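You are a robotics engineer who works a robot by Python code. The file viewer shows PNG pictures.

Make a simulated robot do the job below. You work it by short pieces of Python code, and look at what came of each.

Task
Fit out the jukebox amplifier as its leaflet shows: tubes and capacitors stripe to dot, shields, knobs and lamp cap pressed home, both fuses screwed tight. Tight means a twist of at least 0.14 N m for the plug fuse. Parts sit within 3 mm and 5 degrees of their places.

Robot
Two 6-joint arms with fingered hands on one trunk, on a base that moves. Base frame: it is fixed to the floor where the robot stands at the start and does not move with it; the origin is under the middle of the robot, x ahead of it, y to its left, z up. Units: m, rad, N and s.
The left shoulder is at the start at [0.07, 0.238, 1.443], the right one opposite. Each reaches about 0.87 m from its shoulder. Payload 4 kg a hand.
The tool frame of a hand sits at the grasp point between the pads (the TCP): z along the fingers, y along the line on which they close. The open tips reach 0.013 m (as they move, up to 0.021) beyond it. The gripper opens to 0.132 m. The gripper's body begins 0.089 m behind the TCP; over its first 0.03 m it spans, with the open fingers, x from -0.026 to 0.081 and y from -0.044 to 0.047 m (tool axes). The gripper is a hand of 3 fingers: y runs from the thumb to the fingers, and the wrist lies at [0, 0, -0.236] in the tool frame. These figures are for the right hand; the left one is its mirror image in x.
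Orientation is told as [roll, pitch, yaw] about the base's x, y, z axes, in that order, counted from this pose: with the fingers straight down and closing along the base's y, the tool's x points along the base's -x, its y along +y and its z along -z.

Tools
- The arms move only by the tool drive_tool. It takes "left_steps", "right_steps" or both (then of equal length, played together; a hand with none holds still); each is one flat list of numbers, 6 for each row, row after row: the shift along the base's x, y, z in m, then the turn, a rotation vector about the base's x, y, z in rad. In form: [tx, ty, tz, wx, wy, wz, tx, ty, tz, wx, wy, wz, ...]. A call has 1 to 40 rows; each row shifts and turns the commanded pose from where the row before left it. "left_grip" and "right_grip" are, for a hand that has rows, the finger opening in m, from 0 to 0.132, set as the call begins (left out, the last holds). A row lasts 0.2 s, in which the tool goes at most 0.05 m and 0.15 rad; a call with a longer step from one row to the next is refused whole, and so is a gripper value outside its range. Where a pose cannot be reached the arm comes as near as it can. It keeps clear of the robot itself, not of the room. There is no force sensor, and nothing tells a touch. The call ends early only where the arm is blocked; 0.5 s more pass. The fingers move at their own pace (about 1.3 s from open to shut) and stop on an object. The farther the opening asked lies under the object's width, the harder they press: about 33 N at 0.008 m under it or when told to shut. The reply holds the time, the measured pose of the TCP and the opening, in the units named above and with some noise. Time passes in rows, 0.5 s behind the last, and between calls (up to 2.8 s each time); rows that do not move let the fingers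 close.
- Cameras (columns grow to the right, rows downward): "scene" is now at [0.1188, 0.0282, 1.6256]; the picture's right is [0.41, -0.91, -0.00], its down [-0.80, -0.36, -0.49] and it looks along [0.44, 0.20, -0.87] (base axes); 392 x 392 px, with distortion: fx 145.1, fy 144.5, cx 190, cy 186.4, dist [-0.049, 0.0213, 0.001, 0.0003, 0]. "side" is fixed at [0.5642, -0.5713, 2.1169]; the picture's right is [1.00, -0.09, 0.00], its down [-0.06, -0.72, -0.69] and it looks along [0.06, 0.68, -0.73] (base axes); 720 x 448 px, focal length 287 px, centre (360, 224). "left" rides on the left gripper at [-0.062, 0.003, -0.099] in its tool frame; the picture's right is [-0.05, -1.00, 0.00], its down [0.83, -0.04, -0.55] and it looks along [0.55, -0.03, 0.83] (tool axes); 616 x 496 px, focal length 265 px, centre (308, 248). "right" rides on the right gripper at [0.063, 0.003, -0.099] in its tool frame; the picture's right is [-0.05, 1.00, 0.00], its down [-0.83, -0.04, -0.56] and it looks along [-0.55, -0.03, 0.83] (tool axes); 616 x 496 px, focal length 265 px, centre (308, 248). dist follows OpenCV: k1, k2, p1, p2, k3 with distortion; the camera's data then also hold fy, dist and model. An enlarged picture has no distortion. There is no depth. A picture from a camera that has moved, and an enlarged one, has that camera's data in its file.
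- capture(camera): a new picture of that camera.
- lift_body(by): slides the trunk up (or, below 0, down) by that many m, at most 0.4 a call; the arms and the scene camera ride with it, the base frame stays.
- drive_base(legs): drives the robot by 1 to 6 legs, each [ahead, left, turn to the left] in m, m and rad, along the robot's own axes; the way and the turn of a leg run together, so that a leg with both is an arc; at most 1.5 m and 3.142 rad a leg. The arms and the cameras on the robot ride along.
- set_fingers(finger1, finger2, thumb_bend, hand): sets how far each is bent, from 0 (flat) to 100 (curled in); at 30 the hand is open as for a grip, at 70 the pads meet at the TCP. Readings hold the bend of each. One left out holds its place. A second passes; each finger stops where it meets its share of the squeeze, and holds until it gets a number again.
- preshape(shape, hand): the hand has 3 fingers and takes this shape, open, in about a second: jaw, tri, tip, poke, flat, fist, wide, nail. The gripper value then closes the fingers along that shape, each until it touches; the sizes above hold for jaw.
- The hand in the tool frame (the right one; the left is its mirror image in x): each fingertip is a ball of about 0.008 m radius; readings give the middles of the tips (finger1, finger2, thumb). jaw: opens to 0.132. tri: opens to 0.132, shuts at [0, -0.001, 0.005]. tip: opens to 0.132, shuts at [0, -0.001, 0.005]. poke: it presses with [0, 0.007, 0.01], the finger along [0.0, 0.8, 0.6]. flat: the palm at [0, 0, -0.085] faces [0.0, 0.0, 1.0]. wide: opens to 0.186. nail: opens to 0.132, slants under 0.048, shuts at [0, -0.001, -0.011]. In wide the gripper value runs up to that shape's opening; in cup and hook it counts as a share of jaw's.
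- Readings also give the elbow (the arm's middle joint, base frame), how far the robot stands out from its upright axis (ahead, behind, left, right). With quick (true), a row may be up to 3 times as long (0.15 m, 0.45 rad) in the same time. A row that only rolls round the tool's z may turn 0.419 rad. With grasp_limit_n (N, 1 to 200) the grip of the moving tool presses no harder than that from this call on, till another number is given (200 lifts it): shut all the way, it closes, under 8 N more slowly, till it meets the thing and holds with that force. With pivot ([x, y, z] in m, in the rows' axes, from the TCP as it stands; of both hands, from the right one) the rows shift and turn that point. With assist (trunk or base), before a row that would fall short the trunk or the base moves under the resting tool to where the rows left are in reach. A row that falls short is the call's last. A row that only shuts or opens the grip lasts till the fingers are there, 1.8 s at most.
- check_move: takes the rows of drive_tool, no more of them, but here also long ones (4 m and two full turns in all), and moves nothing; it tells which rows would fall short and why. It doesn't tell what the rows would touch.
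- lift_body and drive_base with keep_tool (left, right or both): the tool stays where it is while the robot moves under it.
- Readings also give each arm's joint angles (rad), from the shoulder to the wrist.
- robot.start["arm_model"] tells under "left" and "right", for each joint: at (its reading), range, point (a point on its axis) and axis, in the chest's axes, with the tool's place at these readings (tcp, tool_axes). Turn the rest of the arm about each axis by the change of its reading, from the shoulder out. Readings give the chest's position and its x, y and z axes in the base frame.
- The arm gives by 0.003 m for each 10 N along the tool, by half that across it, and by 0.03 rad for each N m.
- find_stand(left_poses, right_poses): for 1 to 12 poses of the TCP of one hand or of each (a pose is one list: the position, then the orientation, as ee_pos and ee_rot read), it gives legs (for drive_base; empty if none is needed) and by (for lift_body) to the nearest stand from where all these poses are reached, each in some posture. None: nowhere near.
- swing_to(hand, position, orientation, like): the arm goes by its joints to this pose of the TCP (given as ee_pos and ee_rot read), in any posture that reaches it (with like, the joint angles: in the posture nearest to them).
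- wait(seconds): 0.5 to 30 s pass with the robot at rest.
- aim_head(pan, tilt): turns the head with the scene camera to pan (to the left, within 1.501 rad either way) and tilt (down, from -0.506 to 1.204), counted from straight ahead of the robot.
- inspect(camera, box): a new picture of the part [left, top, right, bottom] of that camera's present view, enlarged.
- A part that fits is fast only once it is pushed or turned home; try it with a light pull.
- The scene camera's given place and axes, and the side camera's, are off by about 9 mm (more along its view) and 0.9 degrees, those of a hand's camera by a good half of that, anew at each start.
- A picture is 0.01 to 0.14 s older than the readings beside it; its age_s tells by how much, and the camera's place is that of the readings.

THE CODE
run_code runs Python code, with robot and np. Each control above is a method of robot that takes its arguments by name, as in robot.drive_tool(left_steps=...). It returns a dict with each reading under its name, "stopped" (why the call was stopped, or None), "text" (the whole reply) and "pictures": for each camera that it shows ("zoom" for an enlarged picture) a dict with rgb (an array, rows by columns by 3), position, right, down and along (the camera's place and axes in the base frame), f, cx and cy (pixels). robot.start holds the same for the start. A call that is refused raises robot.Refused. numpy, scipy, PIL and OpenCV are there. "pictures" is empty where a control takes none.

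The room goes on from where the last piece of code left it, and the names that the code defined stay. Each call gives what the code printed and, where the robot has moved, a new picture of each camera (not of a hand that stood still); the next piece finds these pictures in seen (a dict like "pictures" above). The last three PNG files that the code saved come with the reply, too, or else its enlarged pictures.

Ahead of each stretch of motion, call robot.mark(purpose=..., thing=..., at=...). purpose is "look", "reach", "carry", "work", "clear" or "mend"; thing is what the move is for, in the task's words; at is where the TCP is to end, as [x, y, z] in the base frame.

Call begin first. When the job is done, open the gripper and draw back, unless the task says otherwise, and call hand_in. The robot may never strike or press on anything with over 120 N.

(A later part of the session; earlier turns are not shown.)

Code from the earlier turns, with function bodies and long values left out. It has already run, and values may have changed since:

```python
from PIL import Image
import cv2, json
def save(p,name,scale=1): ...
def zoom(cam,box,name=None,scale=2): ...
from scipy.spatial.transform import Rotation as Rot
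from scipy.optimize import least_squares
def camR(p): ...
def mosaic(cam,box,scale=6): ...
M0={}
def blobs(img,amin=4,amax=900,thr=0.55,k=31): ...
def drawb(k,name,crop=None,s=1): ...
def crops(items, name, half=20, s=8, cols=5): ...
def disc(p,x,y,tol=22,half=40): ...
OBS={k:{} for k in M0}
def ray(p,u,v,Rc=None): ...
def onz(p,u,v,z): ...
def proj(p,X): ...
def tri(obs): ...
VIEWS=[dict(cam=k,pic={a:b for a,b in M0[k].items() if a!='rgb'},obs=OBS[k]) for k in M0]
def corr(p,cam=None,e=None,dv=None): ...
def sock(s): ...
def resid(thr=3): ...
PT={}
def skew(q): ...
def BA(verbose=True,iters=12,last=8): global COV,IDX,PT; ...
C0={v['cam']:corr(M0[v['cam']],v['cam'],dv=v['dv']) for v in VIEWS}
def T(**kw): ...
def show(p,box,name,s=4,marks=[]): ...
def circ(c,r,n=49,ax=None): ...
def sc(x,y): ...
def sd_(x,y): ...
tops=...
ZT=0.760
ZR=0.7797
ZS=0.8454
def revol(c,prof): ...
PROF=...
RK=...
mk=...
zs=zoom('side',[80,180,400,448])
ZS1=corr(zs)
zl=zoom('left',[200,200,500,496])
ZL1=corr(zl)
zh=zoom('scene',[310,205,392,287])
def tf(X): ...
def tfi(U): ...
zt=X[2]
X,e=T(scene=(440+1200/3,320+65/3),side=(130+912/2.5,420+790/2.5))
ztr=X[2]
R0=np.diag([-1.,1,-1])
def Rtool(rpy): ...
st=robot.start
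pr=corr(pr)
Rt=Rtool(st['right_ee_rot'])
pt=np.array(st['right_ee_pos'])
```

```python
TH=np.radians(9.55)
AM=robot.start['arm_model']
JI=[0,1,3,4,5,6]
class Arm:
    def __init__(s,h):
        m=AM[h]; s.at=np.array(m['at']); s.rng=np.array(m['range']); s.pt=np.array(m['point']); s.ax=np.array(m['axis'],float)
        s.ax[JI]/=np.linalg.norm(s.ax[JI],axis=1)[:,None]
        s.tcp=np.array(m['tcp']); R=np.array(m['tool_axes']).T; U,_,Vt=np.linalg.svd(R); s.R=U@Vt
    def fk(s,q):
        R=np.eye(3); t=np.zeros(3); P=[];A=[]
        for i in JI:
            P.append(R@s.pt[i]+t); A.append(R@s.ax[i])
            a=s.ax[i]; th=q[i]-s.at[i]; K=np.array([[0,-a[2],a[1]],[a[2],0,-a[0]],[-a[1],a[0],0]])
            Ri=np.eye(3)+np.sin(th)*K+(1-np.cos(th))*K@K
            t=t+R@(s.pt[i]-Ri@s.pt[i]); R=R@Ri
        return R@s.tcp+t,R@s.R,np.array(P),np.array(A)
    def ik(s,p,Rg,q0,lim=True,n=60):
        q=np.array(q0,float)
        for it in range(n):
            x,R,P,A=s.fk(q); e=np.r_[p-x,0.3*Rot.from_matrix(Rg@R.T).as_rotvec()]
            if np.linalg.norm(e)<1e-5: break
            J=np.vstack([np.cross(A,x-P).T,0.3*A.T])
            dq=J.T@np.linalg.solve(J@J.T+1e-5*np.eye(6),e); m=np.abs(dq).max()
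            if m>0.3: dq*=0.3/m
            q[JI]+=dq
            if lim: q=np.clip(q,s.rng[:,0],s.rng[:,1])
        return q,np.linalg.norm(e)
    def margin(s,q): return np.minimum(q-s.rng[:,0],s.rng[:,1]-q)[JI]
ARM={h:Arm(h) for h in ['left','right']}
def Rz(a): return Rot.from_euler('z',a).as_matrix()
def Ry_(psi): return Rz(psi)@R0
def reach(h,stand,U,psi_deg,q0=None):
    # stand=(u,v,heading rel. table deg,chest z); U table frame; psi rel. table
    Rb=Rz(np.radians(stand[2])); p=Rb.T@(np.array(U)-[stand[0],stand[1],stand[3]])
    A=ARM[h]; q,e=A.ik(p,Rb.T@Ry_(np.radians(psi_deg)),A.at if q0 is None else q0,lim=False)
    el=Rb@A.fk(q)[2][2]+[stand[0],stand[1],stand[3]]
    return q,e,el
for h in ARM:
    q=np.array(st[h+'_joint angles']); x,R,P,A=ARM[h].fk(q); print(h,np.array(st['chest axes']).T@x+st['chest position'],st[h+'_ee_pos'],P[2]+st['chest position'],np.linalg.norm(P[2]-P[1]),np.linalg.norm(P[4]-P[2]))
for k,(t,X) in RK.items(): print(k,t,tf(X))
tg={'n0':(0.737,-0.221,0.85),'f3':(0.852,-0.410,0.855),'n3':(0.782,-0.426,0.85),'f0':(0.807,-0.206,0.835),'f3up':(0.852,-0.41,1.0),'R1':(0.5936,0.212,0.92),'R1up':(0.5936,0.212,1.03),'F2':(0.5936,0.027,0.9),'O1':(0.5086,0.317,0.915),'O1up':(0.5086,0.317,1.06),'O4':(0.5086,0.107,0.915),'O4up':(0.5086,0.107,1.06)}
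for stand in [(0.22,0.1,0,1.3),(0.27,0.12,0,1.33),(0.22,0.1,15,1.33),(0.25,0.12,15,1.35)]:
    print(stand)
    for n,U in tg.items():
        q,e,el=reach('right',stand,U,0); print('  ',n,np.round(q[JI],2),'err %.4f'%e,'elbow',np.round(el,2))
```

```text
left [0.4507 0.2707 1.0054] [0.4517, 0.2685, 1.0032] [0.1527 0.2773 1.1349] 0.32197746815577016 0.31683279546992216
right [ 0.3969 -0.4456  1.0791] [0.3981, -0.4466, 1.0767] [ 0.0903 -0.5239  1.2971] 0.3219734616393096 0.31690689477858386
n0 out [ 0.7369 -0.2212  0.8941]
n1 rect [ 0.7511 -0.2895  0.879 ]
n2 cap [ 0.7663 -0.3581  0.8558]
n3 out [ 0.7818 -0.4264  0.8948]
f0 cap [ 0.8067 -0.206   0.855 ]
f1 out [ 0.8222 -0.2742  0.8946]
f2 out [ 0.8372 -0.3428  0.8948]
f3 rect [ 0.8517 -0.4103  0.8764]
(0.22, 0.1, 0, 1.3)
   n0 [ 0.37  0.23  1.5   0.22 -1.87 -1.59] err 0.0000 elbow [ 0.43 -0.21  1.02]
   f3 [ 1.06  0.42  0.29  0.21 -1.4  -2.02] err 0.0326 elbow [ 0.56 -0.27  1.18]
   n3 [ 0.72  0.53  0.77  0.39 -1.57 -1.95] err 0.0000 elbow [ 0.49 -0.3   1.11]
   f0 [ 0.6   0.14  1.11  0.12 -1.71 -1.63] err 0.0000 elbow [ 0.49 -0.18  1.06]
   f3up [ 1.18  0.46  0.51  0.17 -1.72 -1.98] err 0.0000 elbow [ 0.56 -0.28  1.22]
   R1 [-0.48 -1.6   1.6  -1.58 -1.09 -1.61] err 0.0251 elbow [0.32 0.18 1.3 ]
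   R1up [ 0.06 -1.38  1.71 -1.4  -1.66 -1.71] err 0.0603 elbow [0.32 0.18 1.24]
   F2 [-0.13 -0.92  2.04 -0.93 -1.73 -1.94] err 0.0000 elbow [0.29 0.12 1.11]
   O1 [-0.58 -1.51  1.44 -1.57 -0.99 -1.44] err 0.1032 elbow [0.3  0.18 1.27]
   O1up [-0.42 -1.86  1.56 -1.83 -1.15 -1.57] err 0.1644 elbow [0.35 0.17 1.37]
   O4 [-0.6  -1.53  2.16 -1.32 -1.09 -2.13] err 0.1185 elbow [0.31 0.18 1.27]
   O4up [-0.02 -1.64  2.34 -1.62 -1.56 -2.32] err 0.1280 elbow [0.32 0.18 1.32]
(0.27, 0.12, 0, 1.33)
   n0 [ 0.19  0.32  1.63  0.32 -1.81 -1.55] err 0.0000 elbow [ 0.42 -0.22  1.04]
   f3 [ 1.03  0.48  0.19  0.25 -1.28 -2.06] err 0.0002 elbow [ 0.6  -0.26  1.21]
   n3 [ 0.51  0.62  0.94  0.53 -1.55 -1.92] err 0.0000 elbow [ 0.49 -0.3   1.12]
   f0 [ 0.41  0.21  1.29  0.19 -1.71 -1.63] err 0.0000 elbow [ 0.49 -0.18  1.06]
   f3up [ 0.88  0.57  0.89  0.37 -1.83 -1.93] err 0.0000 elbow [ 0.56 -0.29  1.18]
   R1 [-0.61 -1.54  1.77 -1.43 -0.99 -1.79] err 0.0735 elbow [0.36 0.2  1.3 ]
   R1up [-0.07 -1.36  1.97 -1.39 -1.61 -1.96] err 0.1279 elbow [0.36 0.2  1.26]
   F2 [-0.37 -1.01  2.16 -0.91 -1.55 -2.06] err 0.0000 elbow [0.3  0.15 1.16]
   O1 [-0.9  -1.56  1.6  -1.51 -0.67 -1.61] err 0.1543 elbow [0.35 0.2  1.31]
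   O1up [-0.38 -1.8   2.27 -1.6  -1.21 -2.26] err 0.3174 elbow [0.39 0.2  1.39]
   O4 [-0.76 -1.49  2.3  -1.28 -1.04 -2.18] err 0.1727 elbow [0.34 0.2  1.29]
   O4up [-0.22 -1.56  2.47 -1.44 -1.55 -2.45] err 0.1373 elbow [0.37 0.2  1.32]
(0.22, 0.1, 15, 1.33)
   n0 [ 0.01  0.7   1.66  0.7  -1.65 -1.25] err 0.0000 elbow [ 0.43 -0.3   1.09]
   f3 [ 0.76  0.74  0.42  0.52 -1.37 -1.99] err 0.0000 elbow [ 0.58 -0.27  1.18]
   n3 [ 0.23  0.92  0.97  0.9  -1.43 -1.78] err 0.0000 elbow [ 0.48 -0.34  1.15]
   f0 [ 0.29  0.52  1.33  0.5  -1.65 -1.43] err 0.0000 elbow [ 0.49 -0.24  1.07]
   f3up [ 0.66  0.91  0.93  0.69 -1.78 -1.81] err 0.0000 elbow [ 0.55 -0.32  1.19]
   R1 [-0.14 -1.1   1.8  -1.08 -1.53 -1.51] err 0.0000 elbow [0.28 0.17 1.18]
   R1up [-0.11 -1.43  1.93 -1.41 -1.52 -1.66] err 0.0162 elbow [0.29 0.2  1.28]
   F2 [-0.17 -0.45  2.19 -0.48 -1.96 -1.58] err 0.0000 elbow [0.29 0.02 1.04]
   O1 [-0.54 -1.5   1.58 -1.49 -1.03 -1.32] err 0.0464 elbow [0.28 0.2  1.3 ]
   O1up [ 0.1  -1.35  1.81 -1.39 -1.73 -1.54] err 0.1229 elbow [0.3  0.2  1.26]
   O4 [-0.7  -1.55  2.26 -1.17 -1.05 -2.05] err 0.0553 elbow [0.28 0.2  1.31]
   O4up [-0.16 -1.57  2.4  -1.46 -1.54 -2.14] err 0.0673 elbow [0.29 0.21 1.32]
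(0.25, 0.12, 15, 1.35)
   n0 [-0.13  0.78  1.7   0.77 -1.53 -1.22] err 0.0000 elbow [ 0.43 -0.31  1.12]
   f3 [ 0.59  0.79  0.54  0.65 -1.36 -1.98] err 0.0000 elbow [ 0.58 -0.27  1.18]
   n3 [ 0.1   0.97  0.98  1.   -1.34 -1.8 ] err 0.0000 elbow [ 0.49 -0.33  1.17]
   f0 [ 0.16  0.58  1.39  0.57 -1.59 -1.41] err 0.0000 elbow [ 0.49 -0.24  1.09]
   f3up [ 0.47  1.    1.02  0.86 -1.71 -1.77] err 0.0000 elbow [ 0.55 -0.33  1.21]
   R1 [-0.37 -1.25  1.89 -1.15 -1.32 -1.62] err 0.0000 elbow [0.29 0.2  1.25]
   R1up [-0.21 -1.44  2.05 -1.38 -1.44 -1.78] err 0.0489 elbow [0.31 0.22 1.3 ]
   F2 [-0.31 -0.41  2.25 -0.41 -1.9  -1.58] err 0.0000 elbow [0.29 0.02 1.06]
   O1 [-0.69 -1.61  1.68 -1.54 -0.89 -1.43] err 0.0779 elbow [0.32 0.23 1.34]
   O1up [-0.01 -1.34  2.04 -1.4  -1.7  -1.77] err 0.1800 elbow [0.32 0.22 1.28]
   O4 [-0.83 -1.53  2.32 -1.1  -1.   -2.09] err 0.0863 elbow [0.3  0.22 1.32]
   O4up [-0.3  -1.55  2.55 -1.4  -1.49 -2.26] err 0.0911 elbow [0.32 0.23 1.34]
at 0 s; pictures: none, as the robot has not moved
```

```python
for h in ARM:
    x,R,P,A=ARM[h].fk(np.zeros(7)); print(h,'tcp',x,'\n',P,'\n',A,'\n',R)
def fastik(h,p):
    # p (...,3): wrist centre in the chest frame; tool straight down. returns q0,q1,q3,pitch,elbow,ok
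    x,R,P,A=ARM[h].fk(np.zeros(7)); S=P[1]; e0=(P[2]-S)[[0,2]]; w0=(P[4]-P[2])[[0,2]]
    d=p-S; D=np.linalg.norm(d,axis=-1); le,lw=np.linalg.norm(e0),np.linalg.norm(w0)
    c=(D**2-le**2-lw**2)/(2*le*lw); ok=np.abs(c)<1
    ang=lambda v: np.arctan2(v[0],-v[1])
    q3=np.arccos(np.clip(c,-1,1))+ang(e0)-ang(w0)
    wx=e0[0]+lw*np.sin(ang(w0)+q3); wz=e0[1]-lw*np.cos(ang(w0)+q3)
    sg=1 if h=='left' else -1
    s1=sg*d[...,1]/np.maximum(-wz,1e-6); ok&=np.abs(s1)<1
    q1=np.arcsin(np.clip(s1,-1,1))
    q0=np.arctan2(d[...,0],-d[...,2])-np.arctan2(wx,-wz*np.cos(q1))
    def rot(vx,vz):
        y=-sg*vz*np.sin(q1); z=vz*np.cos(q1)
        return np.stack([vx*np.cos(q0)-z*np.sin(q0),y,vx*np.sin(q0)+z*np.cos(q0)],-1)
    el=rot(e0[0],e0[1])+S
    fa=rot(np.sin(q3),-np.cos(q3))
    return q0,q1,q3,np.arccos(-fa[...,2]),el,ok
print(fastik('left',np.array([0.4478,0.2716,-0.2012])),fastik('right',np.array([0.3939,-0.444,-0.127])))
def search(h,targets,us,vs,hs,zs,top=8,cond=None):
    G=np.stack(np.meshgrid(us,vs,hs,zs,indexing='ij'),-1).reshape(-1,4)
    if cond is not None: G=G[cond(G)]
    sc_=np.full(len(G),9.)
    a=np.radians(G[:,2])
    for U in targets:
        hh=h
        if isinstance(U[0],str): hh,U=U[0],U[1:]
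        dx=U[0]-G[:,0]; dy=U[1]-G[:,1]
        p=np.stack([dx*np.cos(a)+dy*np.sin(a),-dx*np.sin(a)+dy*np.cos(a),U[2]+0.236-G[:,3]],-1)
        q0,q1,q3,pit,el,ok=fastik(hh,p)
        m=np.minimum.reduce([q0+1.15,q1+0.40,1.45-q1,(q3-0.25)*0.5,2.51-q3,2.007-pit]); m[~ok]=-1
        sc_=np.minimum(sc_,m)
    o=np.argsort(-sc_)[:top]
    return np.c_[G[o],sc_[o]]
tg={'n0':(0.737,-0.221,0.85),'n0u':(0.737,-0.221,0.99),'f3':(0.852,-0.410,0.85),'n3':(0.782,-0.426,0.85),'f0':(0.807,-0.206,0.835),'f3up':(0.852,-0.41,0.99),'R1':(0.5936,0.212,0.92),'R1up':(0.5936,0.212,1.0),'F2':(0.5936,0.027,0.9),'F2u':(0.5936,0.027,1.0),'O1':(0.5086,0.317,0.915),'O1up':(0.5086,0.317,1.0),'O4':(0.5086,0.107,0.915),'O4up':(0.5086,0.107,1.0),'mid':(0.48,-0.05,1.0)}
print(search('right',tg.values(),np.arange(0,0.31,0.02),np.arange(-0.3,0.3,0.02),np.arange(0,100,5),np.arange(1.2,1.5,0.02),15))
print(search('left',tg.values(),np.arange(0,0.31,0.02),np.arange(-0.4,0.3,0.02),np.arange(-90,10,5),np.arange(1.2,1.5,0.02),15))
```

```text
left tcp [ 0.0689  0.2381 -0.8719] 
 [[ 0.0673  0.169   0.0004]
 [ 0.0673  0.2388  0.0004]
 [ 0.0978  0.2386 -0.3201]
 [ 0.068   0.2385 -0.4212]
 [ 0.0684  0.2382 -0.6356]
 [ 0.0686  0.2382 -0.6906]] 
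 [[ 0.     -1.      0.0008]
 [ 1.     -0.      0.0018]
 [ 0.0001 -1.      0.0009]
 [-0.0018  0.0009  1.    ]
 [ 0.0001 -1.      0.0009]
 [-0.0018  0.0009  1.    ]] 
 [[-0.0001  1.      0.0018]
 [ 1.      0.0001 -0.0009]
 [-0.0009  0.0018 -1.    ]]
right tcp [ 0.069  -0.2373 -0.8717] 
 [[ 0.0673 -0.1667  0.0007]
 [ 0.0673 -0.2365  0.0008]
 [ 0.0978 -0.2368 -0.3197]
 [ 0.0681 -0.2368 -0.4207]
 [ 0.0685 -0.237  -0.6353]
 [ 0.0686 -0.2371 -0.6903]] 
 [[ 0.     -1.      0.0008]
 [-1.      0.     -0.0018]
 [-0.     -1.      0.0009]
 [ 0.0019 -0.0009 -1.    ]
 [ 0.     -1.      0.0008]
 [ 0.0018 -0.0009 -1.    ]] 
 [[ 0.0001  1.      0.0018]
 [ 1.     -0.0001 -0.0009]
 [-0.0009  0.0018 -1.    ]]
(np.float64(0.16522616952206737), np.float64(0.12480922892398996), np.float64(1.8446919470918115), np.float64(2.007626490764014), array([ 0.1497,  0.2787, -0.3083]), np.True_) (np.float64(-0.07115819069437279), np.float64(1.1052013072872062), np.float64(1.9456612575128993), np.float64(1.668759343069945), array([ 0.0875, -0.5229, -0.1449]), np.True_)
[[ 0.12   -0.12   45.      1.4    -0.1294]
 [ 0.16   -0.1    45.      1.46   -0.1875]
 [ 0.12   -0.1    40.      1.4    -0.2089]
 [ 0.12   -0.08   40.      1.38   -0.2183]
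 [ 0.1    -0.12   45.      1.38   -0.2321]
 [ 0.12   -0.1    40.      1.38   -0.2361]
 [ 0.14   -0.08   40.      1.42   -0.2579]
 [ 0.12   -0.1    40.      1.36   -0.262 ]
 [ 0.2    -0.08   45.      1.5    -0.269 ]
 [ 0.1    -0.1    40.      1.36   -0.2698]
 [ 0.14   -0.1    40.      1.42   -0.2721]
 [ 0.12   -0.12   40.      1.34   -0.2944]
 [ 0.14   -0.08   40.      1.4    -0.2952]
 [ 0.12   -0.1    40.      1.34   -0.2952]
 [ 0.14   -0.1    40.      1.4    -0.3075]]
[[  0.3      0.02   -90.       1.5     -0.6724]
 [  0.3      0.     -85.       1.5     -0.6774]
 [  0.3     -0.02   -80.       1.5     -0.6855]
 [  0.3     -0.02   -85.       1.5     -0.6855]
 [  0.3     -0.04   -80.       1.5     -0.6939]
 [  0.28    -0.02   -85.       1.5     -0.695 ]
 [  0.3     -0.08   -80.       1.5     -0.6979]
 [  0.3     -0.06   -80.       1.5     -0.698 ]
 [  0.3     -0.04   -75.       1.5     -0.6983]
 [  0.3     -0.12   -75.       1.5     -0.7061]
 [  0.28    -0.04   -80.       1.5     -0.7065]
 [  0.3     -0.06   -75.       1.5     -0.7069]
 [  0.28    -0.06   -80.       1.5     -0.7084]
 [  0.3     -0.1    -75.       1.5     -0.7106]
 [  0.3     -0.08   -75.       1.5     -0.7109]]
at 0 s; pictures: none, as the robot has not moved
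```

```python
RKU={k:tf(X)[:2] for k,(t,X) in RK.items()}
SKU={'R1':(0.5936,0.2118),'R2':(0.5936,0.1489),'F1':(0.5936,0.0868),'F2':(0.5936,0.0269),'O1':(0.5086,0.3169),'O2':(0.5086,0.2469),'O3':(0.5086,0.1768),'O4':(0.5086,0.1068),'P1':(0.5086,0.0438),'P2':(0.5086,-0.0132),'P3':(0.5086,-0.0701)}
GH={'rect':0.075,'cap':0.055,'out':0.068}
def pair(r,s,up=0.12):
    g=GH[RK[r][0]]
    return [(*RKU[r],ZR+g),(*RKU[r],ZR+g+up),(*SKU[s],ZS+g),(*SKU[s],ZS+g+0.045)]
def colok(G):
    a=np.radians(G[:,2]); m=np.maximum(-0.05*np.cos(a)+0.12*np.abs(np.sin(a)),-1)
    return G[:,0]+m<0.28
gr=(np.arange(0,0.31,0.02),np.arange(-0.3,0.3,0.02),np.arange(0,95,5),np.arange(1.2,1.495,0.02))
prs=[('n1','R1'),('f3','R2'),('f0','F1'),('n2','F2'),('n0','O1'),('f1','O2'),('f2','O3'),('n3','O4')]
for r_,s in prs: print(r_,s,search('right',pair(r_,s),*gr,2,colok).round(2).tolist())
for grp in [prs[:2],prs[:4],prs[2:4],prs[4:],prs[4:6],prs[6:],prs[2:6]]:
    print(grp,search('right',sum([pair(*p) for p in grp],[]),*gr,2,colok).round(2).tolist())
```

```text
n1 R1 [[0.04, -0.1, 45.0, 1.42, 0.27], [0.06, -0.08, 45.0, 1.46, 0.27]]
f3 R2 [[0.06, -0.26, 50.0, 1.32, 0.22], [0.08, -0.26, 50.0, 1.36, 0.21]]
f0 F1 [[0.16, -0.28, 65.0, 1.48, 0.36], [0.16, -0.3, 65.0, 1.48, 0.36]]
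n2 F2 [[0.1, -0.28, 55.0, 1.48, 0.33], [0.1, -0.3, 55.0, 1.46, 0.33]]
n0 O1 [[0.0, -0.06, 50.0, 1.42, 0.22], [0.02, -0.06, 50.0, 1.44, 0.21]]
f1 O2 [[0.04, -0.18, 55.0, 1.36, 0.21], [0.02, -0.2, 55.0, 1.32, 0.2]]
f2 O3 [[0.04, -0.26, 55.0, 1.34, 0.19], [0.04, -0.28, 55.0, 1.34, 0.19]]
n3 O4 [[0.06, -0.3, 55.0, 1.46, 0.21], [0.0, -0.3, 50.0, 1.34, 0.2]]
[('n1', 'R1'), ('f3', 'R2')] [[0.08, -0.18, 45.0, 1.36, 0.13], [0.16, -0.18, 50.0, 1.48, 0.11]]
[('n1', 'R1'), ('f3', 'R2'), ('f0', 'F1'), ('n2', 'F2')] [[0.14, -0.16, 45.0, 1.46, 0.07], [0.14, -0.18, 45.0, 1.44, 0.05]]
[('f0', 'F1'), ('n2', 'F2')] [[0.14, -0.28, 55.0, 1.48, 0.23], [0.14, -0.06, 40.0, 1.48, 0.22]]
[('n0', 'O1'), ('f1', 'O2'), ('f2', 'O3'), ('n3', 'O4')] [[0.06, -0.1, 40.0, 1.34, -0.07], [0.12, -0.08, 40.0, 1.44, -0.14]]
[('n0', 'O1'), ('f1', 'O2')] [[0.08, -0.1, 50.0, 1.44, 0.08], [0.04, -0.12, 50.0, 1.38, 0.08]]
[('f2', 'O3'), ('n3', 'O4')] [[0.1, -0.24, 50.0, 1.46, 0.05], [0.04, -0.22, 45.0, 1.34, 0.04]]
[('f0', 'F1'), ('n2', 'F2'), ('n0', 'O1'), ('f1', 'O2')] [[0.06, -0.1, 45.0, 1.4, 0.02], [0.1, -0.08, 45.0, 1.46, -0.01]]
at 0 s; pictures: none, as the robot has not moved
```

```python
import itertools
def margins(h,G,targets):
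    sc_=np.full(len(G),9.); a=np.radians(G[:,2])
    for U in targets:
        dx=U[0]-G[:,0]; dy=U[1]-G[:,1]
        p=np.stack([dx*np.cos(a)+dy*np.sin(a),-dx*np.sin(a)+dy*np.cos(a),U[2]+0.236-G[:,3]],-1)
        q0,q1,q3,pit,el,ok=fastik(h,p)
        m=np.minimum.reduce([q0+1.15,q1+0.40,1.45-q1,(q3-0.25)*0.5,2.51-q3,2.007-pit]); m[~ok]=-1
        sc_=np.minimum(sc_,m)
    return sc_
def grid(us,vs,hs,zs):
    G=np.stack(np.meshgrid(us,vs,hs,zs,indexing='ij'),-1).reshape(-1,4); return G[colok(G)]
for zc in [1.443,1.40,1.36]:
  G=grid(np.arange(-0.06,0.31,0.01),np.arange(-0.4,0.2,0.01),np.arange(20,80,2.5),[zc])
  MG={}
  for r_ in RK:
    g=GH[RK[r_][0]]; MG[r_]=margins('right',G,[(*RKU[r_],ZR+g),(*RKU[r_],ZR+g+0.13)])
  for s in list(SKU)[:8]:
    g={'R':0.075,'F':0.055,'O':0.068}[s[0]]; MG[s]=margins('right',G,[(*SKU[s],ZS+g-0.01),(*SKU[s],ZS+g+0.06)])
  res_=[]
  for thr in [0.1,0.15]:
    OKm={k:np.packbits(v>thr) for k,v in MG.items()}
    best=[]
    for pr_ in itertools.permutations(['n1','f3']):
     for pc in itertools.permutations(['n2','f0']):
      for po in itertools.permutations(['n0','f1','f2','n3']):
       for so in [('O1','O2','O3','O4'),('O4','O3','O2','O1')]:
        for sr in [('R1','R2'),('R2','R1')]:
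         for sf in [('F1','F2'),('F2','F1')]:
          seq=[x for p in zip(pr_+pc+po,sr+sf+so) for x in p]
          cur=None; segs=[[]]
          for k in seq:
            nx=OKm[k] if cur is None else cur&OKm[k]
            if not nx.any(): segs.append([]); nx=OKm[k]
            cur=nx; segs[-1].append(k)
          best.append((len(segs),segs))
    best.sort(key=lambda b:b[0]); n=best[0][0]
    sc2=[]
    for b in best:
        if b[0]>n: break
        ms=[np.minimum.reduce([MG[k] for k in s]) for s in b[1]]
        sc2.append((min(m.max() for m in ms),b[1],[np.r_[G[m.argmax()],m.max()].round(2).tolist() for m in ms]))
    sc2.sort(key=lambda t:-t[0])
    print(zc,thr,n,len(sc2))
    for t in sc2[:1]+[t for t in sc2 if [k for s in t[1] for k in s][1::2]==['R1','R2','F1','F2','O1','O2','O3','O4']][:1]: print('   ',t[1],t[2])
```

```text
1.443 0.1 4 176
    [['n1', 'R2', 'f3'], ['R1', 'n2', 'F1', 'f0', 'F2', 'n3'], ['O1', 'n0', 'O2'], ['f1', 'O3', 'f2', 'O4']] [[0.12, -0.22, 50.0, 1.44, 0.18], [0.09, -0.12, 42.5, 1.44, 0.12], [0.01, -0.05, 50.0, 1.44, 0.2], [0.09, -0.26, 57.5, 1.44, 0.17]]
    [['n1', 'R1'], ['f3', 'R2', 'n2', 'F1', 'f0', 'F2', 'f2'], ['O1', 'f1', 'O2'], ['n0', 'O3', 'n3', 'O4']] [[0.05, -0.09, 45.0, 1.44, 0.25], [0.11, -0.24, 50.0, 1.44, 0.13], [0.08, -0.12, 55.0, 1.44, 0.11], [0.05, -0.22, 50.0, 1.44, 0.12]]
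1.443 0.15 5 88
    [['n1', 'R1'], ['f3', 'R2', 'f0', 'F1'], ['n2', 'F2', 'n3'], ['O1', 'n0', 'O2'], ['f1', 'O3', 'f2', 'O4']] [[0.05, -0.09, 45.0, 1.44, 0.25], [0.12, -0.22, 50.0, 1.44, 0.18], [0.08, -0.27, 47.5, 1.44, 0.27], [0.01, -0.05, 50.0, 1.44, 0.2], [0.09, -0.26, 57.5, 1.44, 0.17]]
    [['n1', 'R1'], ['f3', 'R2', 'f0', 'F1'], ['n2', 'F2', 'n3'], ['O1', 'n0', 'O2'], ['f1', 'O3', 'f2', 'O4']] [[0.05, -0.09, 45.0, 1.44, 0.25], [0.12, -0.22, 50.0, 1.44, 0.18], [0.08, -0.27, 47.5, 1.44, 0.27], [0.01, -0.05, 50.0, 1.44, 0.2], [0.09, -0.26, 57.5, 1.44, 0.17]]
1.4 0.1 4 272
    [['n1', 'R1', 'f3', 'R2'], ['n2', 'F1', 'f0', 'F2', 'n0', 'O4', 'f2'], ['O3', 'n3'], ['O2', 'f1', 'O1']] [[0.1, -0.17, 45.0, 1.4, 0.11], [0.08, -0.32, 55.0, 1.4, 0.13], [0.03, -0.2, 47.5, 1.4, 0.13], [0.06, -0.11, 52.5, 1.4, 0.13]]
    [['n1', 'R1', 'f3', 'R2'], ['n2', 'F1', 'f0', 'F2', 'f2'], ['O1', 'f1', 'O2'], ['n0', 'O3', 'n3', 'O4']] [[0.1, -0.17, 45.0, 1.4, 0.11], [0.09, -0.31, 52.5, 1.4, 0.18], [0.06, -0.11, 52.5, 1.4, 0.13], [0.02, -0.23, 50.0, 1.4, 0.12]]
1.4 0.15 5 18
    [['n1', 'R1'], ['f3', 'R2', 'f0'], ['F2', 'n2', 'F1', 'n3', 'O4'], ['f1', 'O3', 'f2'], ['O2', 'n0', 'O1']] [[0.02, -0.08, 42.5, 1.4, 0.25], [0.1, -0.25, 50.0, 1.4, 0.18], [0.03, -0.26, 50.0, 1.4, 0.18], [0.07, -0.28, 57.5, 1.4, 0.19], [0.01, -0.07, 47.5, 1.4, 0.16]]
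1.36 0.1 4 80
    [['n1', 'R1', 'f3', 'R2'], ['n2', 'F1', 'f0', 'F2', 'f1', 'O4', 'f2'], ['O3', 'n3'], ['O2', 'n0', 'O1']] [[0.08, -0.18, 45.0, 1.36, 0.1], [0.06, -0.32, 52.5, 1.36, 0.12], [0.01, -0.2, 47.5, 1.36, 0.15], [-0.01, -0.06, 42.5, 1.36, 0.11]]
1.36 0.15 7 86
    [['n1', 'R1'], ['f3', 'R2'], ['n2', 'F1', 'f0'], ['F2', 'n0', 'O4', 'n3'], ['O3', 'f2'], ['O2', 'f1'], ['O1']] [[0.02, -0.11, 42.5, 1.36, 0.22], [0.07, -0.25, 50.0, 1.36, 0.2], [0.07, -0.29, 50.0, 1.36, 0.22], [0.0, -0.31, 52.5, 1.36, 0.2], [0.05, -0.29, 57.5, 1.36, 0.2], [0.03, -0.21, 57.5, 1.36, 0.2], [-0.01, 0.06, 75.0, 1.36, 0.38]]
    [['n1', 'R1'], ['f3', 'R2'], ['n2', 'F1', 'f0'], ['F2', 'n0', 'O1'], ['f1', 'O2'], ['f2', 'O3'], ['n3', 'O4']] [[0.02, -0.11, 42.5, 1.36, 0.22], [0.07, -0.25, 50.0, 1.36, 0.2], [0.07, -0.29, 50.0, 1.36, 0.22], [-0.05, -0.06, 52.5, 1.36, 0.16], [0.03, -0.21, 57.5, 1.36, 0.2], [0.05, -0.29, 57.5, 1.36, 0.2], [0.0, -0.3, 52.5, 1.36, 0.21]]
at 0 s; pictures: none, as the robot has not moved
```

```python
for i in range(3):
    r=robot.capture(camera='right'); print([k for k in r.keys()], r['pictures']['right']['position'], r['pictures']['right']['right'], r.get('right_ee_pos'))
print(r['text'])
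def unwrap(p,c,r_,z0,z1,a0=0,a1=360,s=4,sz=10000,ax=None):
    a=np.radians(np.arange(a0,a1,1/s)); z=np.arange(z1,z0,-1/sz)
    A,Z=np.meshgrid(a,z); X=np.stack([r_*np.cos(A),r_*np.sin(A),Z],-1)
    if ax is not None: X=X@ax.T
    uv=proj(p,X+np.asarray(c))-0.5
    return cv2.remap(p['rgb'],uv[...,0].astype(np.float32),uv[...,1].astype(np.float32),cv2.INTER_CUBIC)
rows=[]
for k,(t,X) in RK.items():
    im=unwrap(C0['scene'],[X[0],X[1],ZR],0.0168 if t=='cap' else 0.016,0.0,0.026,70,200,6,4000)
    for a in range(80,200,10): cv2.line(im,((a-70)*6,0),((a-70)*6,8 if a!=110 else 20),(0,255,255),1)
    cv2.putText(im,k,(700,30),cv2.FONT_HERSHEY_SIMPLEX,0.7,(0,255,0),1); rows.append(im)
Image.fromarray(np.vstack(rows)).save('a.png')
d=PT['rkNL']-PT['rkNR']; print(np.degrees(np.arctan2(d[1],d[0])))
d=PT['srNR']-PT['srNL']; print(np.degrees(np.arctan2(d[1],d[0])))
```

```text
['stopped', 'text', 'taken', 'pictures'] [ 0.3355 -0.4425  1.1749] [ 0.0538  0.9986 -0.0001] None
['stopped', 'text', 'taken', 'pictures'] [ 0.3355 -0.4425  1.1749] [ 0.0538  0.9986 -0.0001] None
['stopped', 'text', 'taken', 'pictures'] [ 0.3355 -0.4425  1.1749] [ 0.0538  0.9986 -0.0001] None
taken
111.97632023260219
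-83.0472613278262
at 0 s; pictures: a.png
```

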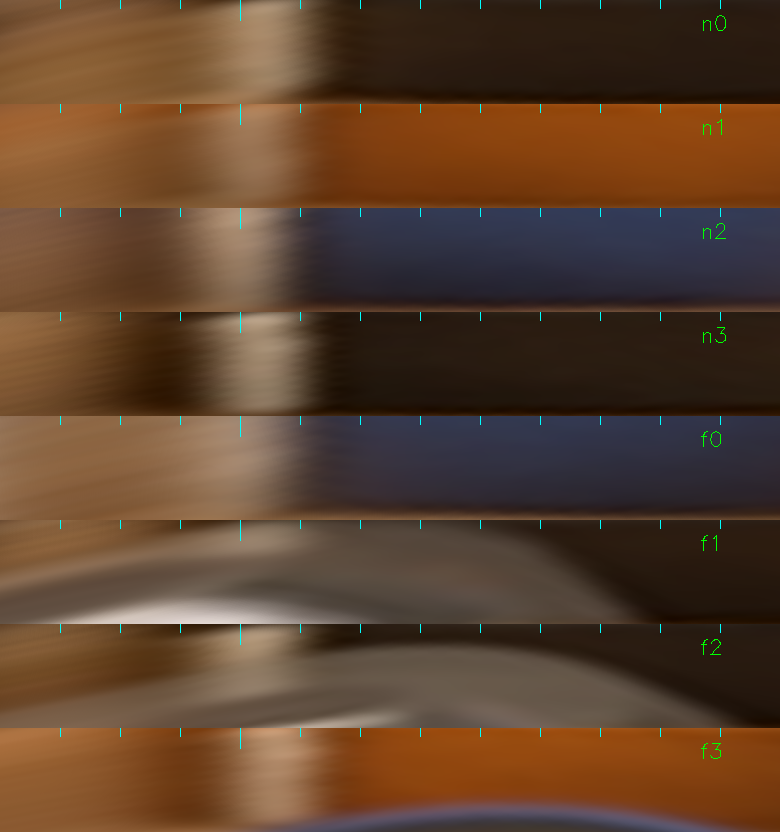

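```python
S=dict(robot.start)   # latest readings
LOG=[]
def upd(r):
    for k,v in r.items():
        if k not in ('pictures','text'): S[k]=v
    LOG.append({k:v for k,v in r.items() if k!='pictures'})
    if r.get('stopped'): print('STOPPED',r['stopped'])
    return r
def meas(h): return np.array(S[h+'_ee_pos'],float),Rtool(S[h+'_ee_rot'])
def leg_to(stand):
    x,y,th=S['robot x, y, heading']; X=tfi([stand[0],stand[1],0]); dth=np.radians(stand[2])+TH-th
    d=(Rz(-th)@np.array([X[0]-x,X[1]-y,0]))[:2]
    if abs(dth)>1e-4:
        V=np.array([[np.sin(dth),-(1-np.cos(dth))],[1-np.cos(dth),np.sin(dth)]])/dth; d=np.linalg.solve(V,d)
    return [float(d[0]),float(d[1]),float(dth)]
def stand_now():
    x,y,th=S['robot x, y, heading']; U=tf([x,y,0]); return (U[0],U[1],np.degrees(th-TH),S['chest position'][2])
def status(h=None):
    for k in ([h] if h else ['left','right']):
        p,R=meas(k); print(k,'U',tf(p),'rpy',np.round(np.degrees(S[k+'_ee_rot'])-[0,0,9.55],2),'w',S[k+'_gripper_width'],'q',S[k+'_joint angles'])
    print('stand',np.round(stand_now(),4),'t',S['clock'])
X=RK['n1'][1]
robot.mark(purpose='reach',thing='rectifier tube',at=[float(X[0]),float(X[1]),0.86])
lg=leg_to((0.05,-0.09,45)); print(lg)
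r=upd(robot.drive_base(legs=[lg])); print(r['text']); status()
```

```text
[0.02108383985259363, -0.10519772607958049, 0.9500771069629068]
clock: 2.8
left_ee_pos: [0.1086, 0.4441, 1.0024]
left_ee_rot: [0.002, 0.001, 0.95]
left_gripper_width: 0.132
left_shape: jaw
left_bend: [30.0, 30.0, 30.0]
left_fingertips: [[-0.0119, 0.0744, 0.0043], [0.0125, 0.0741, 0.0051], [0.0, -0.0748, 0.0036]]
left_joint angles: [0.166, 0.124, 0.0, 1.843, 0.134, -2.007, 1.607]
left_elbow: [-0.07, 0.2054, 1.1356]
right_ee_pos: [0.6595, -0.0164, 1.0762]
right_ee_rot: [0.002, 0.004, 0.949]
right_gripper_width: 0.132
right_shape: jaw
right_bend: [30.0, 30.0, 30.0]
right_fingertips: [[0.0122, 0.0739, 0.0053], [-0.0115, 0.0741, 0.0049], [0.0, -0.0746, 0.0033]]
right_joint angles: [-0.068, 1.1, 0.0, 1.944, 1.107, -1.674, -1.237]
right_elbow: [0.5418, -0.3123, 1.2938]
trunk travel left (down, up): [-0.888, 0.052]
robot x, y, heading: [0.0667, -0.0794, 0.946]
stands out: [0.54, 0.265, 0.353, 0.6]
chest position: [0.0684, -0.0793, 1.442]
chest axes: [[0.5829, 0.8126, -0.0023], [-0.8126, 0.5829, 0.001], [0.0022, 0.0013, 1.0]]
head pan, tilt: [0.422, 1.061]
left U [0.1808 0.4199 1.0024] rpy [ 0.11  0.06 44.88] w 0.132 q [0.166, 0.124, 0.0, 1.843, 0.134, -2.007, 1.607]
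right U [ 0.6476 -0.1256  1.0762] rpy [ 0.11  0.23 44.82] w 0.132 q [-0.068, 1.1, 0.0, 1.944, 1.107, -1.674, -1.237]
stand [ 0.0526 -0.0894 44.6518  1.442 ] t 2.8
at 3 s; pictures: scene, right, left, side
```

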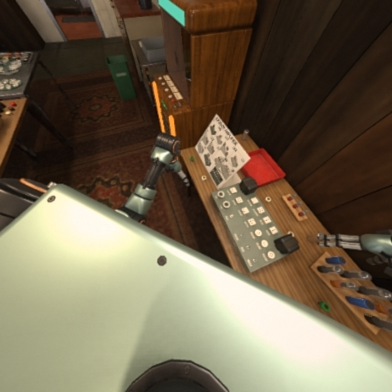

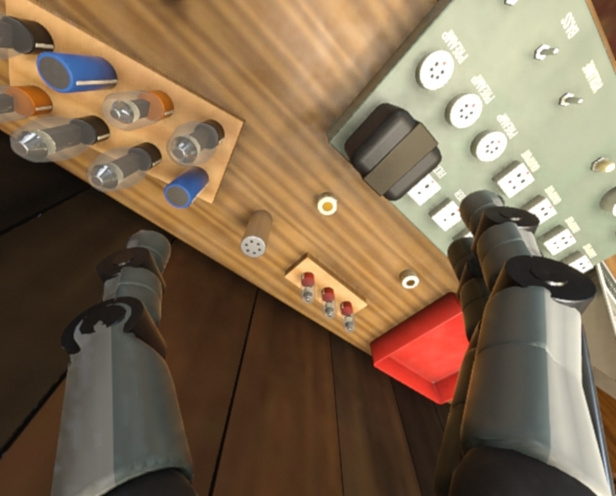

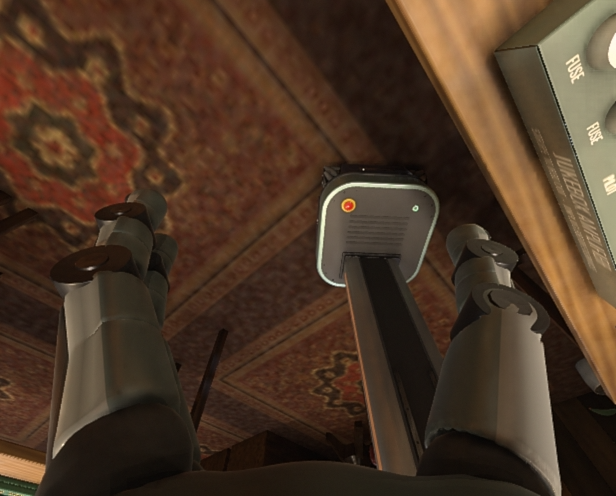

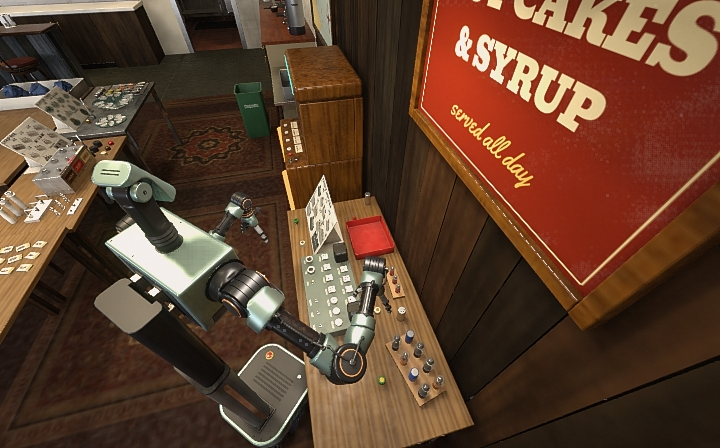

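```python
SIZE={'scene':(392,392),'side':(720,448),'left':(616,496),'right':(616,496)}
def cap(cam):
    p=dict(robot.capture(camera=cam)['pictures'][cam]); p['cam']=cam; return p
def rawproj(p,X):
    q=(np.atleast_2d(X)-p['position'])@camR(p).T; x=q[:,0]/q[:,2]; y=q[:,1]/q[:,2]
    if 'dist' in p and p['dist'] is not None:
        k1,k2,p1,p2,k3=p['dist']; r2=x*x+y*y; f=1+k1*r2+k2*r2*r2+k3*r2**3
        x,y=x*f+2*p1*x*y+p2*(r2+2*x*x),y*f+p1*(r2+2*y*y)+2*p2*x*y
    return np.stack([p['cx']+p['f']*x,p['cy']+p.get('fy',p['f'])*y],1),q[:,2]
def look(cam,X,scale=3,pad=8):
    p=corr(cap(cam)); uv,z=rawproj(p,X); W,H=SIZE[cam]
    ok=(z>0.02)&(uv[:,0]>0)&(uv[:,0]<W)&(uv[:,1]>0)&(uv[:,1]<H)
    if not ok.any(): return None
    uv=uv[ok]; l,t=np.maximum(uv.min(0)-pad,0); r_,b=np.minimum(uv.max(0)+pad,[W,H])
    tw,th=W/scale,H/scale
    if r_-l<tw: c=(l+r_)/2; l=min(max(c-tw/2,0),W-tw); r_=l+tw
    if b-t<th: c=(t+b)/2; t=min(max(c-th/2,0),H-th); b=t+th
    return mosaic(cam,[l,t,r_,b],scale)
def holes(): return [n for n in PT if '_' in n and n[0] in 'ORFP' and n[1].isdigit() and n[:2] not in USED]+[n for n in PT if n.startswith('sh') and n[:3] not in USED]
USED=set()
def match(m,names=None,maxshift=0.012,tol=0.0009,sig=0.3,dbg=None):
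    names=names or holes(); p=corr(m); X=np.array([PT[n] for n in names]); uv=proj(p,X); dep=(X-p['position'])@p['along']
    H,W=m['rgb'].shape[:2]; ok=(dep>0.02)&(uv[:,0]>6)&(uv[:,0]<W-6)&(uv[:,1]>6)&(uv[:,1]<H-6)
    names=[n for n,o in zip(names,ok) if o]; uv=uv[ok]; dep=dep[ok]
    if not len(names): return {}
    ppm=m['f']/dep; dmax=0.005*ppm.max()
    bl=np.array(blobs(m['rgb'],3,max(60,(dmax*1.3)**2),k=int(dmax*1.9)//2*2+3),float)
    if not len(bl): return {}
    best=(0,None)
    for i in range(len(uv)):
        for b in bl[np.linalg.norm(bl[:,:2]-uv[i],axis=1)<maxshift*ppm[i]]:
            sh_=(b[:2]-uv[i])/ppm[i]
            d=np.linalg.norm(bl[None,:,:2]-(uv+sh_*ppm[:,None])[:,None],axis=2).min(1)/ppm
            s_=np.exp(-(d/0.001)**2).sum()
            if s_>best[0]: best=(s_,sh_)
    if best[1] is None: return {}
    pred=uv+best[1]*ppm[:,None]
    for it,t_ in enumerate([0.0016,0.0012,tol]):
        D=np.linalg.norm(bl[None,:,:2]-pred[:,None],axis=2); j=D.argmin(1); good=D.min(1)/ppm<t_
        if good.sum()>=5:
            e0=np.zeros(6); Xg=np.array([PT[n] for n in names])
            s=least_squares(lambda e: np.r_[(proj(corr(m,dv=e*1e-3),Xg[good])-bl[j[good],:2]).ravel()/0.5,e/4],e0)
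            pred=proj(corr(m,dv=s.x*1e-3),Xg)
    D=np.linalg.norm(bl[None,:,:2]-pred[:,None],axis=2); j=D.argmin(1); good=D.min(1)/ppm<tol*0.5
    obs={n:(bl[jj,0],bl[jj,1],sig) for n,jj,g in zip(names,j,good) if g}
    if dbg:
        im=m['rgb'].copy()
        for n,q,g in zip(names,uv,good): cv2.drawMarker(im,(int(q[0]),int(q[1])),(0,200,0) if g else (255,0,255),cv2.MARKER_CROSS,5,1)
        Image.fromarray(im).save(dbg)
    print(m['cam'],'matched',len(obs),'of',len(names),'shift mm',np.round(best[1]*1000,2))
    return obs
def addview(m,obs,**kw):
    v=dict(cam=m['cam'],pic={a:b for a,b in m.items() if a!='rgb'},obs=obs,**kw); VIEWS.append(v); m['view']=v; return v
def cv_(m): return corr(m,dv=m['view'].get('dv') if 'view' in m else None)
chs=np.array([PT[n] for n in holes() if n[0]!='s'])
mr=mosaic('right',[0,0,616,340],3)
ms=look('scene',np.r_[chs,[PT['cap1'],PT['cap2'],PT['srFL'],PT['rkNR'],[0.55,0.75,0.8]]],6)
o1=match(mr,dbg='a.png'); o2=match(ms,dbg='b.png')
```

```text
right matched 40 of 54 shift mm [-0.55  1.1 ]
scene matched 54 of 60 shift mm [1.83 1.57]
at 3 s; pictures: a.png, b.png
```

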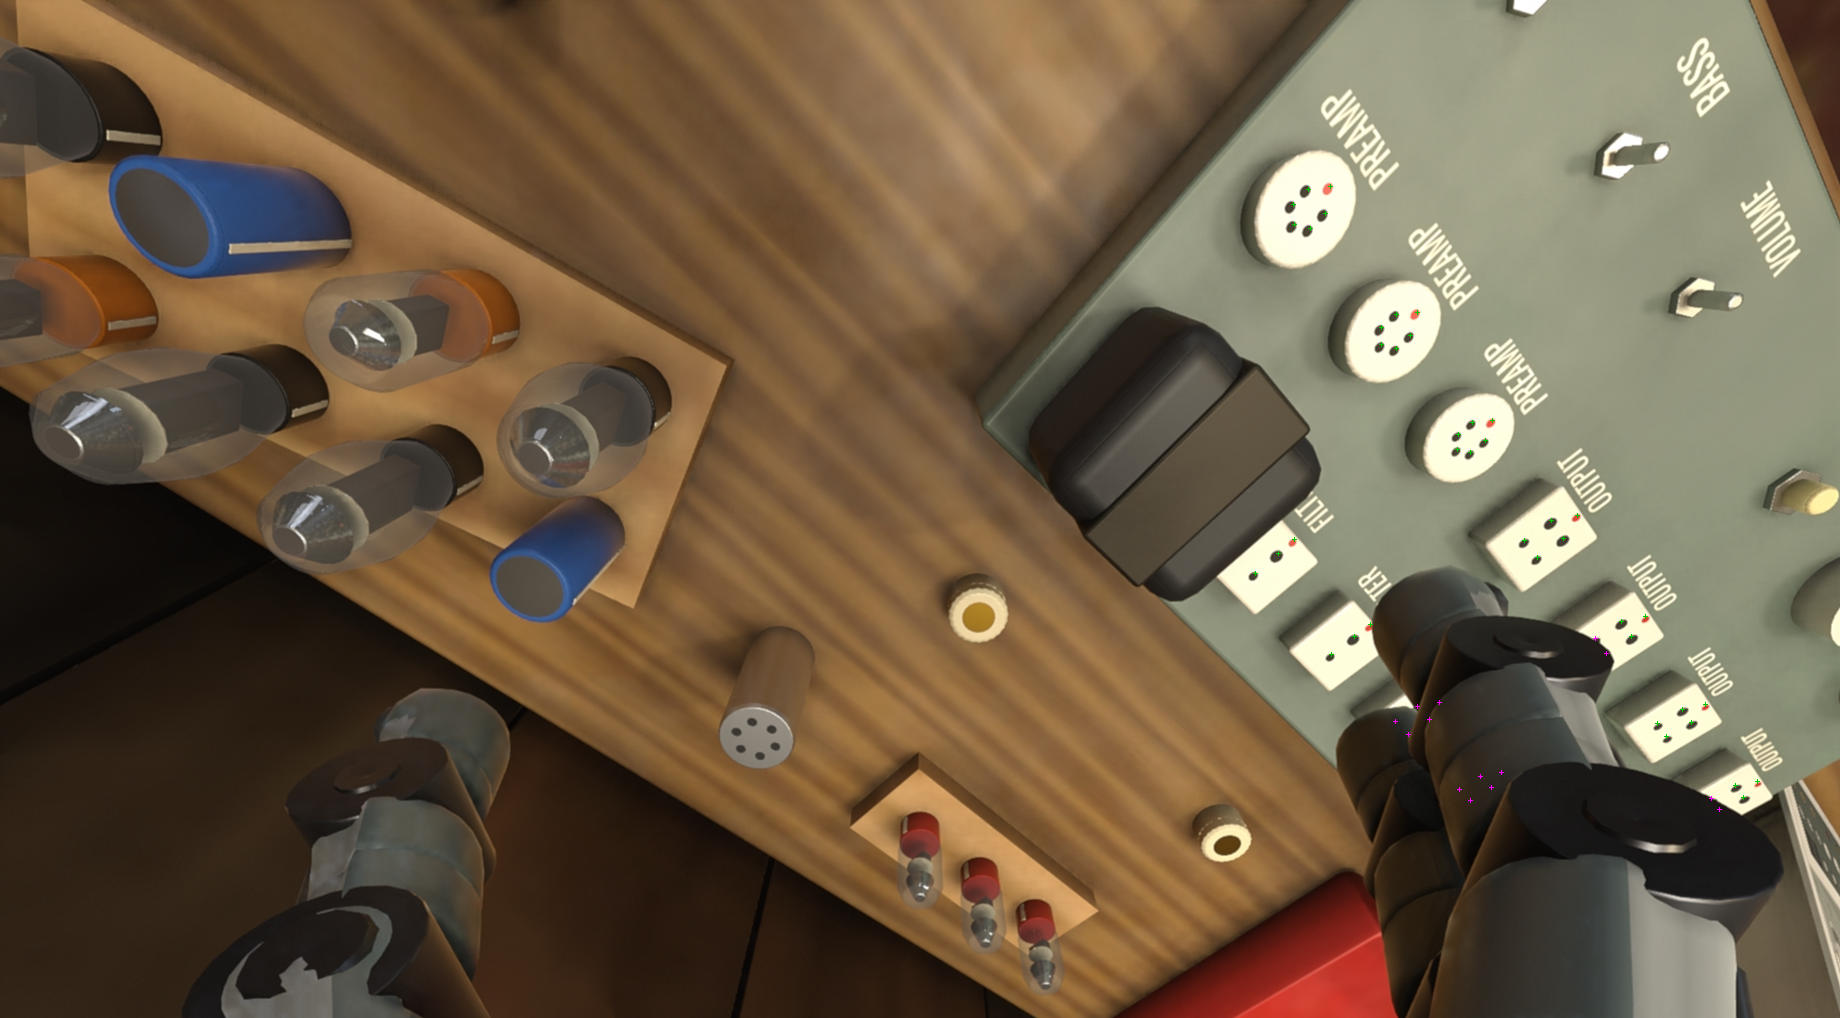

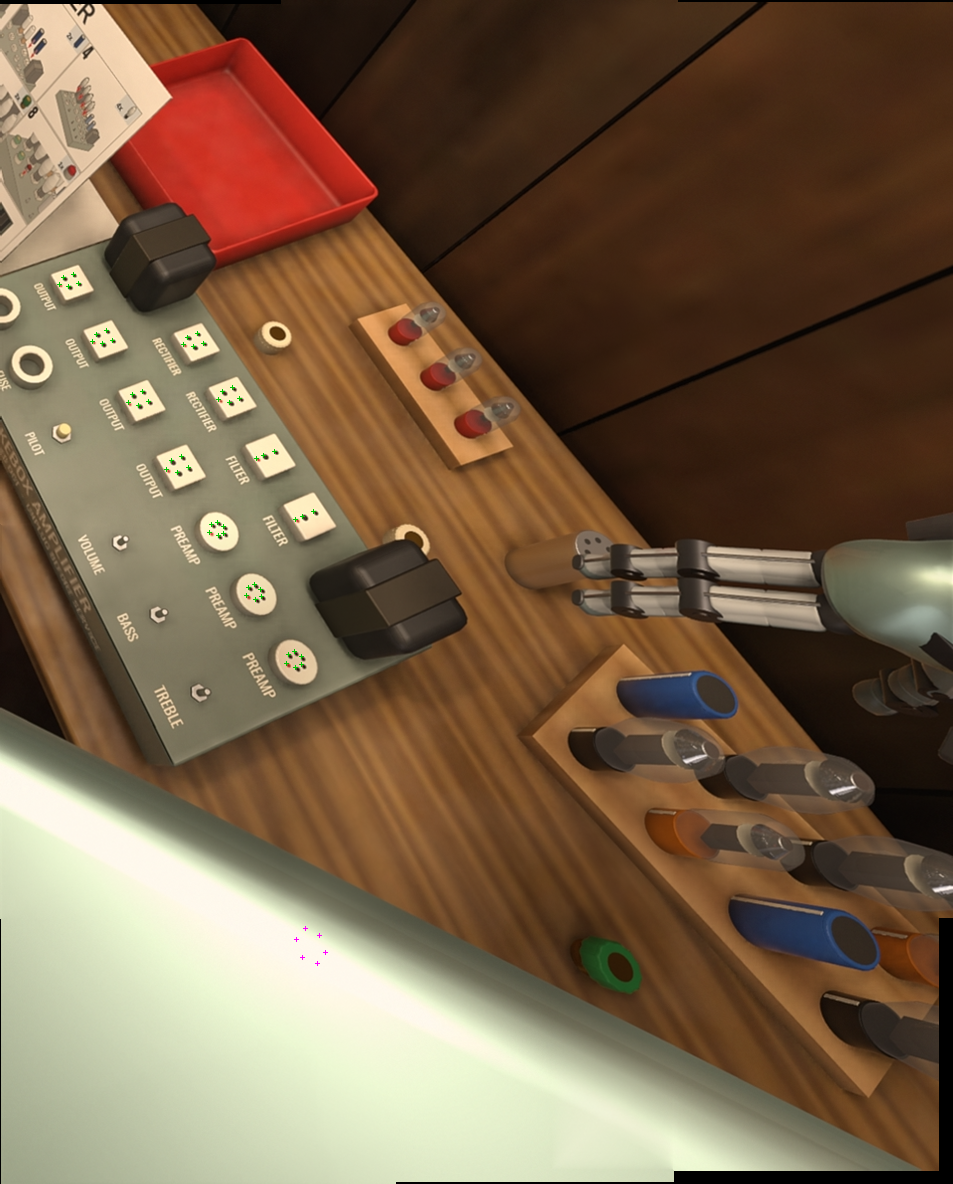

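```python
def polycent(uv):
    x,y=uv[:-1,0],uv[:-1,1]; x1,y1=uv[1:,0],uv[1:,1]; c=x*y1-x1*y; A=c.sum()/2
    return np.array([((x+x1)*c).sum(),((y+y1)*c).sum()])/(6*A),abs(A)
DR={'cap1':0.0135,'cap2':0.0135,'k1':0.0075,'k2':0.0075,'k3':0.0075,'fuseA':0.0095,'fuseB':0.0095}
def discobs(m,n,X=None,tol=28,sig=0.5,r_=None):
    p=cv_(m); X=PT[n] if X is None else X; r_=r_ or DR[n]
    c0=proj(p,X); cc,A=polycent(proj(p,circ(X,r_)))
    H,W=m['rgb'].shape[:2]; rad=np.sqrt(A/np.pi)
    if not(rad<c0[0]<W-rad and rad<c0[1]<H-rad): return None
    (x,y),a=disc(m,c0[0],c0[1],tol,int(rad*2.2+6))
    ok=0.75<a/A<1.3
    print('  ',m['cam'],n,'off',np.round([x-cc[0],y-cc[1]],1),'r %.4f'%(r_*np.sqrt(a/A)),'' if ok else 'REJECT')
    return (x-(cc[0]-c0[0]),y-(cc[1]-c0[1]),sig) if ok else None
addview(mr,o1); addview(ms,o2)
OBS['side']['k3']=(584.5,774.1,0.5); OBS['side']['k1']=(135.5,372.9,0.5)
BA(False)
PT['k3']=onz(corr(M0['side']),584.5,774.1,PT['k2'][2])
for m in (mr,ms):
    for n in ['cap1','cap2','k2','k3','fuseA']:
        o=discobs(m,n)
        if o: m['view']['obs'][n]=o
BA(); resid(3)
```

```text
right cap1 off [-1.4  0.1] r 0.0136 
   right cap2 off [-1.7 -0.7] r 0.0138 
   right k2 off [-0.1  0.5] r 0.0079 
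   right k3 off [-0.4  0.1] r 0.0083 
   scene cap1 off [1.5 0.4] r 0.0135 
   scene cap2 off [1.6 0.7] r 0.0136 
   scene k2 off [0.1 0. ] r 0.0078 
   scene k3 off [ 0.2 -1.4] r 0.0069 
   scene fuseA off [1.2 0.8] r 0.0087 
scene err mm [5.35 2.18 3.45] deg [ 0.86 -0.62 -0.62] sd [0.89 1.58 2.44] [0.07 0.1  0.13]
side err mm [ 2.21 -0.31  3.29] deg [ 0.04 -0.21 -0.15] sd [2.55 2.27 4.3 ] [0.07 0.11 0.12]
left err mm [-1.62  0.25 -4.86] deg [ 0.48 -0.2   0.03] sd [1.43 2.07 2.08] [0.19 0.1  0.13]
right err mm [ 0.09 -2.2   0.64] deg [-0.   -0.13  0.2 ] sd [1.8  1.63 2.18] [0.07 0.1  0.13]
0 scene 68 rms/sig 0.22 max 0.71 dv [-0.01  0.2   0.08] [-0.2  0.3 -0.1]
1 side 71 rms/sig 0.18 max 0.61 dv [ 0. -0.  0.] [ 0. -0. -0.]
2 left 44 rms/sig 0.11 max 0.36 dv [-0.02  0.   -0.03] [ 0.3 -0.1  0. ]
3 right 9 rms/sig 0.19 max 0.44 dv [-0.01  0.12 -0.12] [-0.9  0.2  0.5]
4 right 44 rms/sig 0.15 max 0.69 dv [ 0.01 -0.14  0.12] [ 0.9 -0.2 -0.4]
5 scene 59 rms/sig 0.30 max 2.12 dv [ 0.06 -0.18 -0.07] [ 0.4 -0.4 -0.1]
z socket 0.8462 +- 0.0027 pt sd [0.0015 0.0013 0.0027]
at 3 s; pictures: none, as the robot has not moved
```

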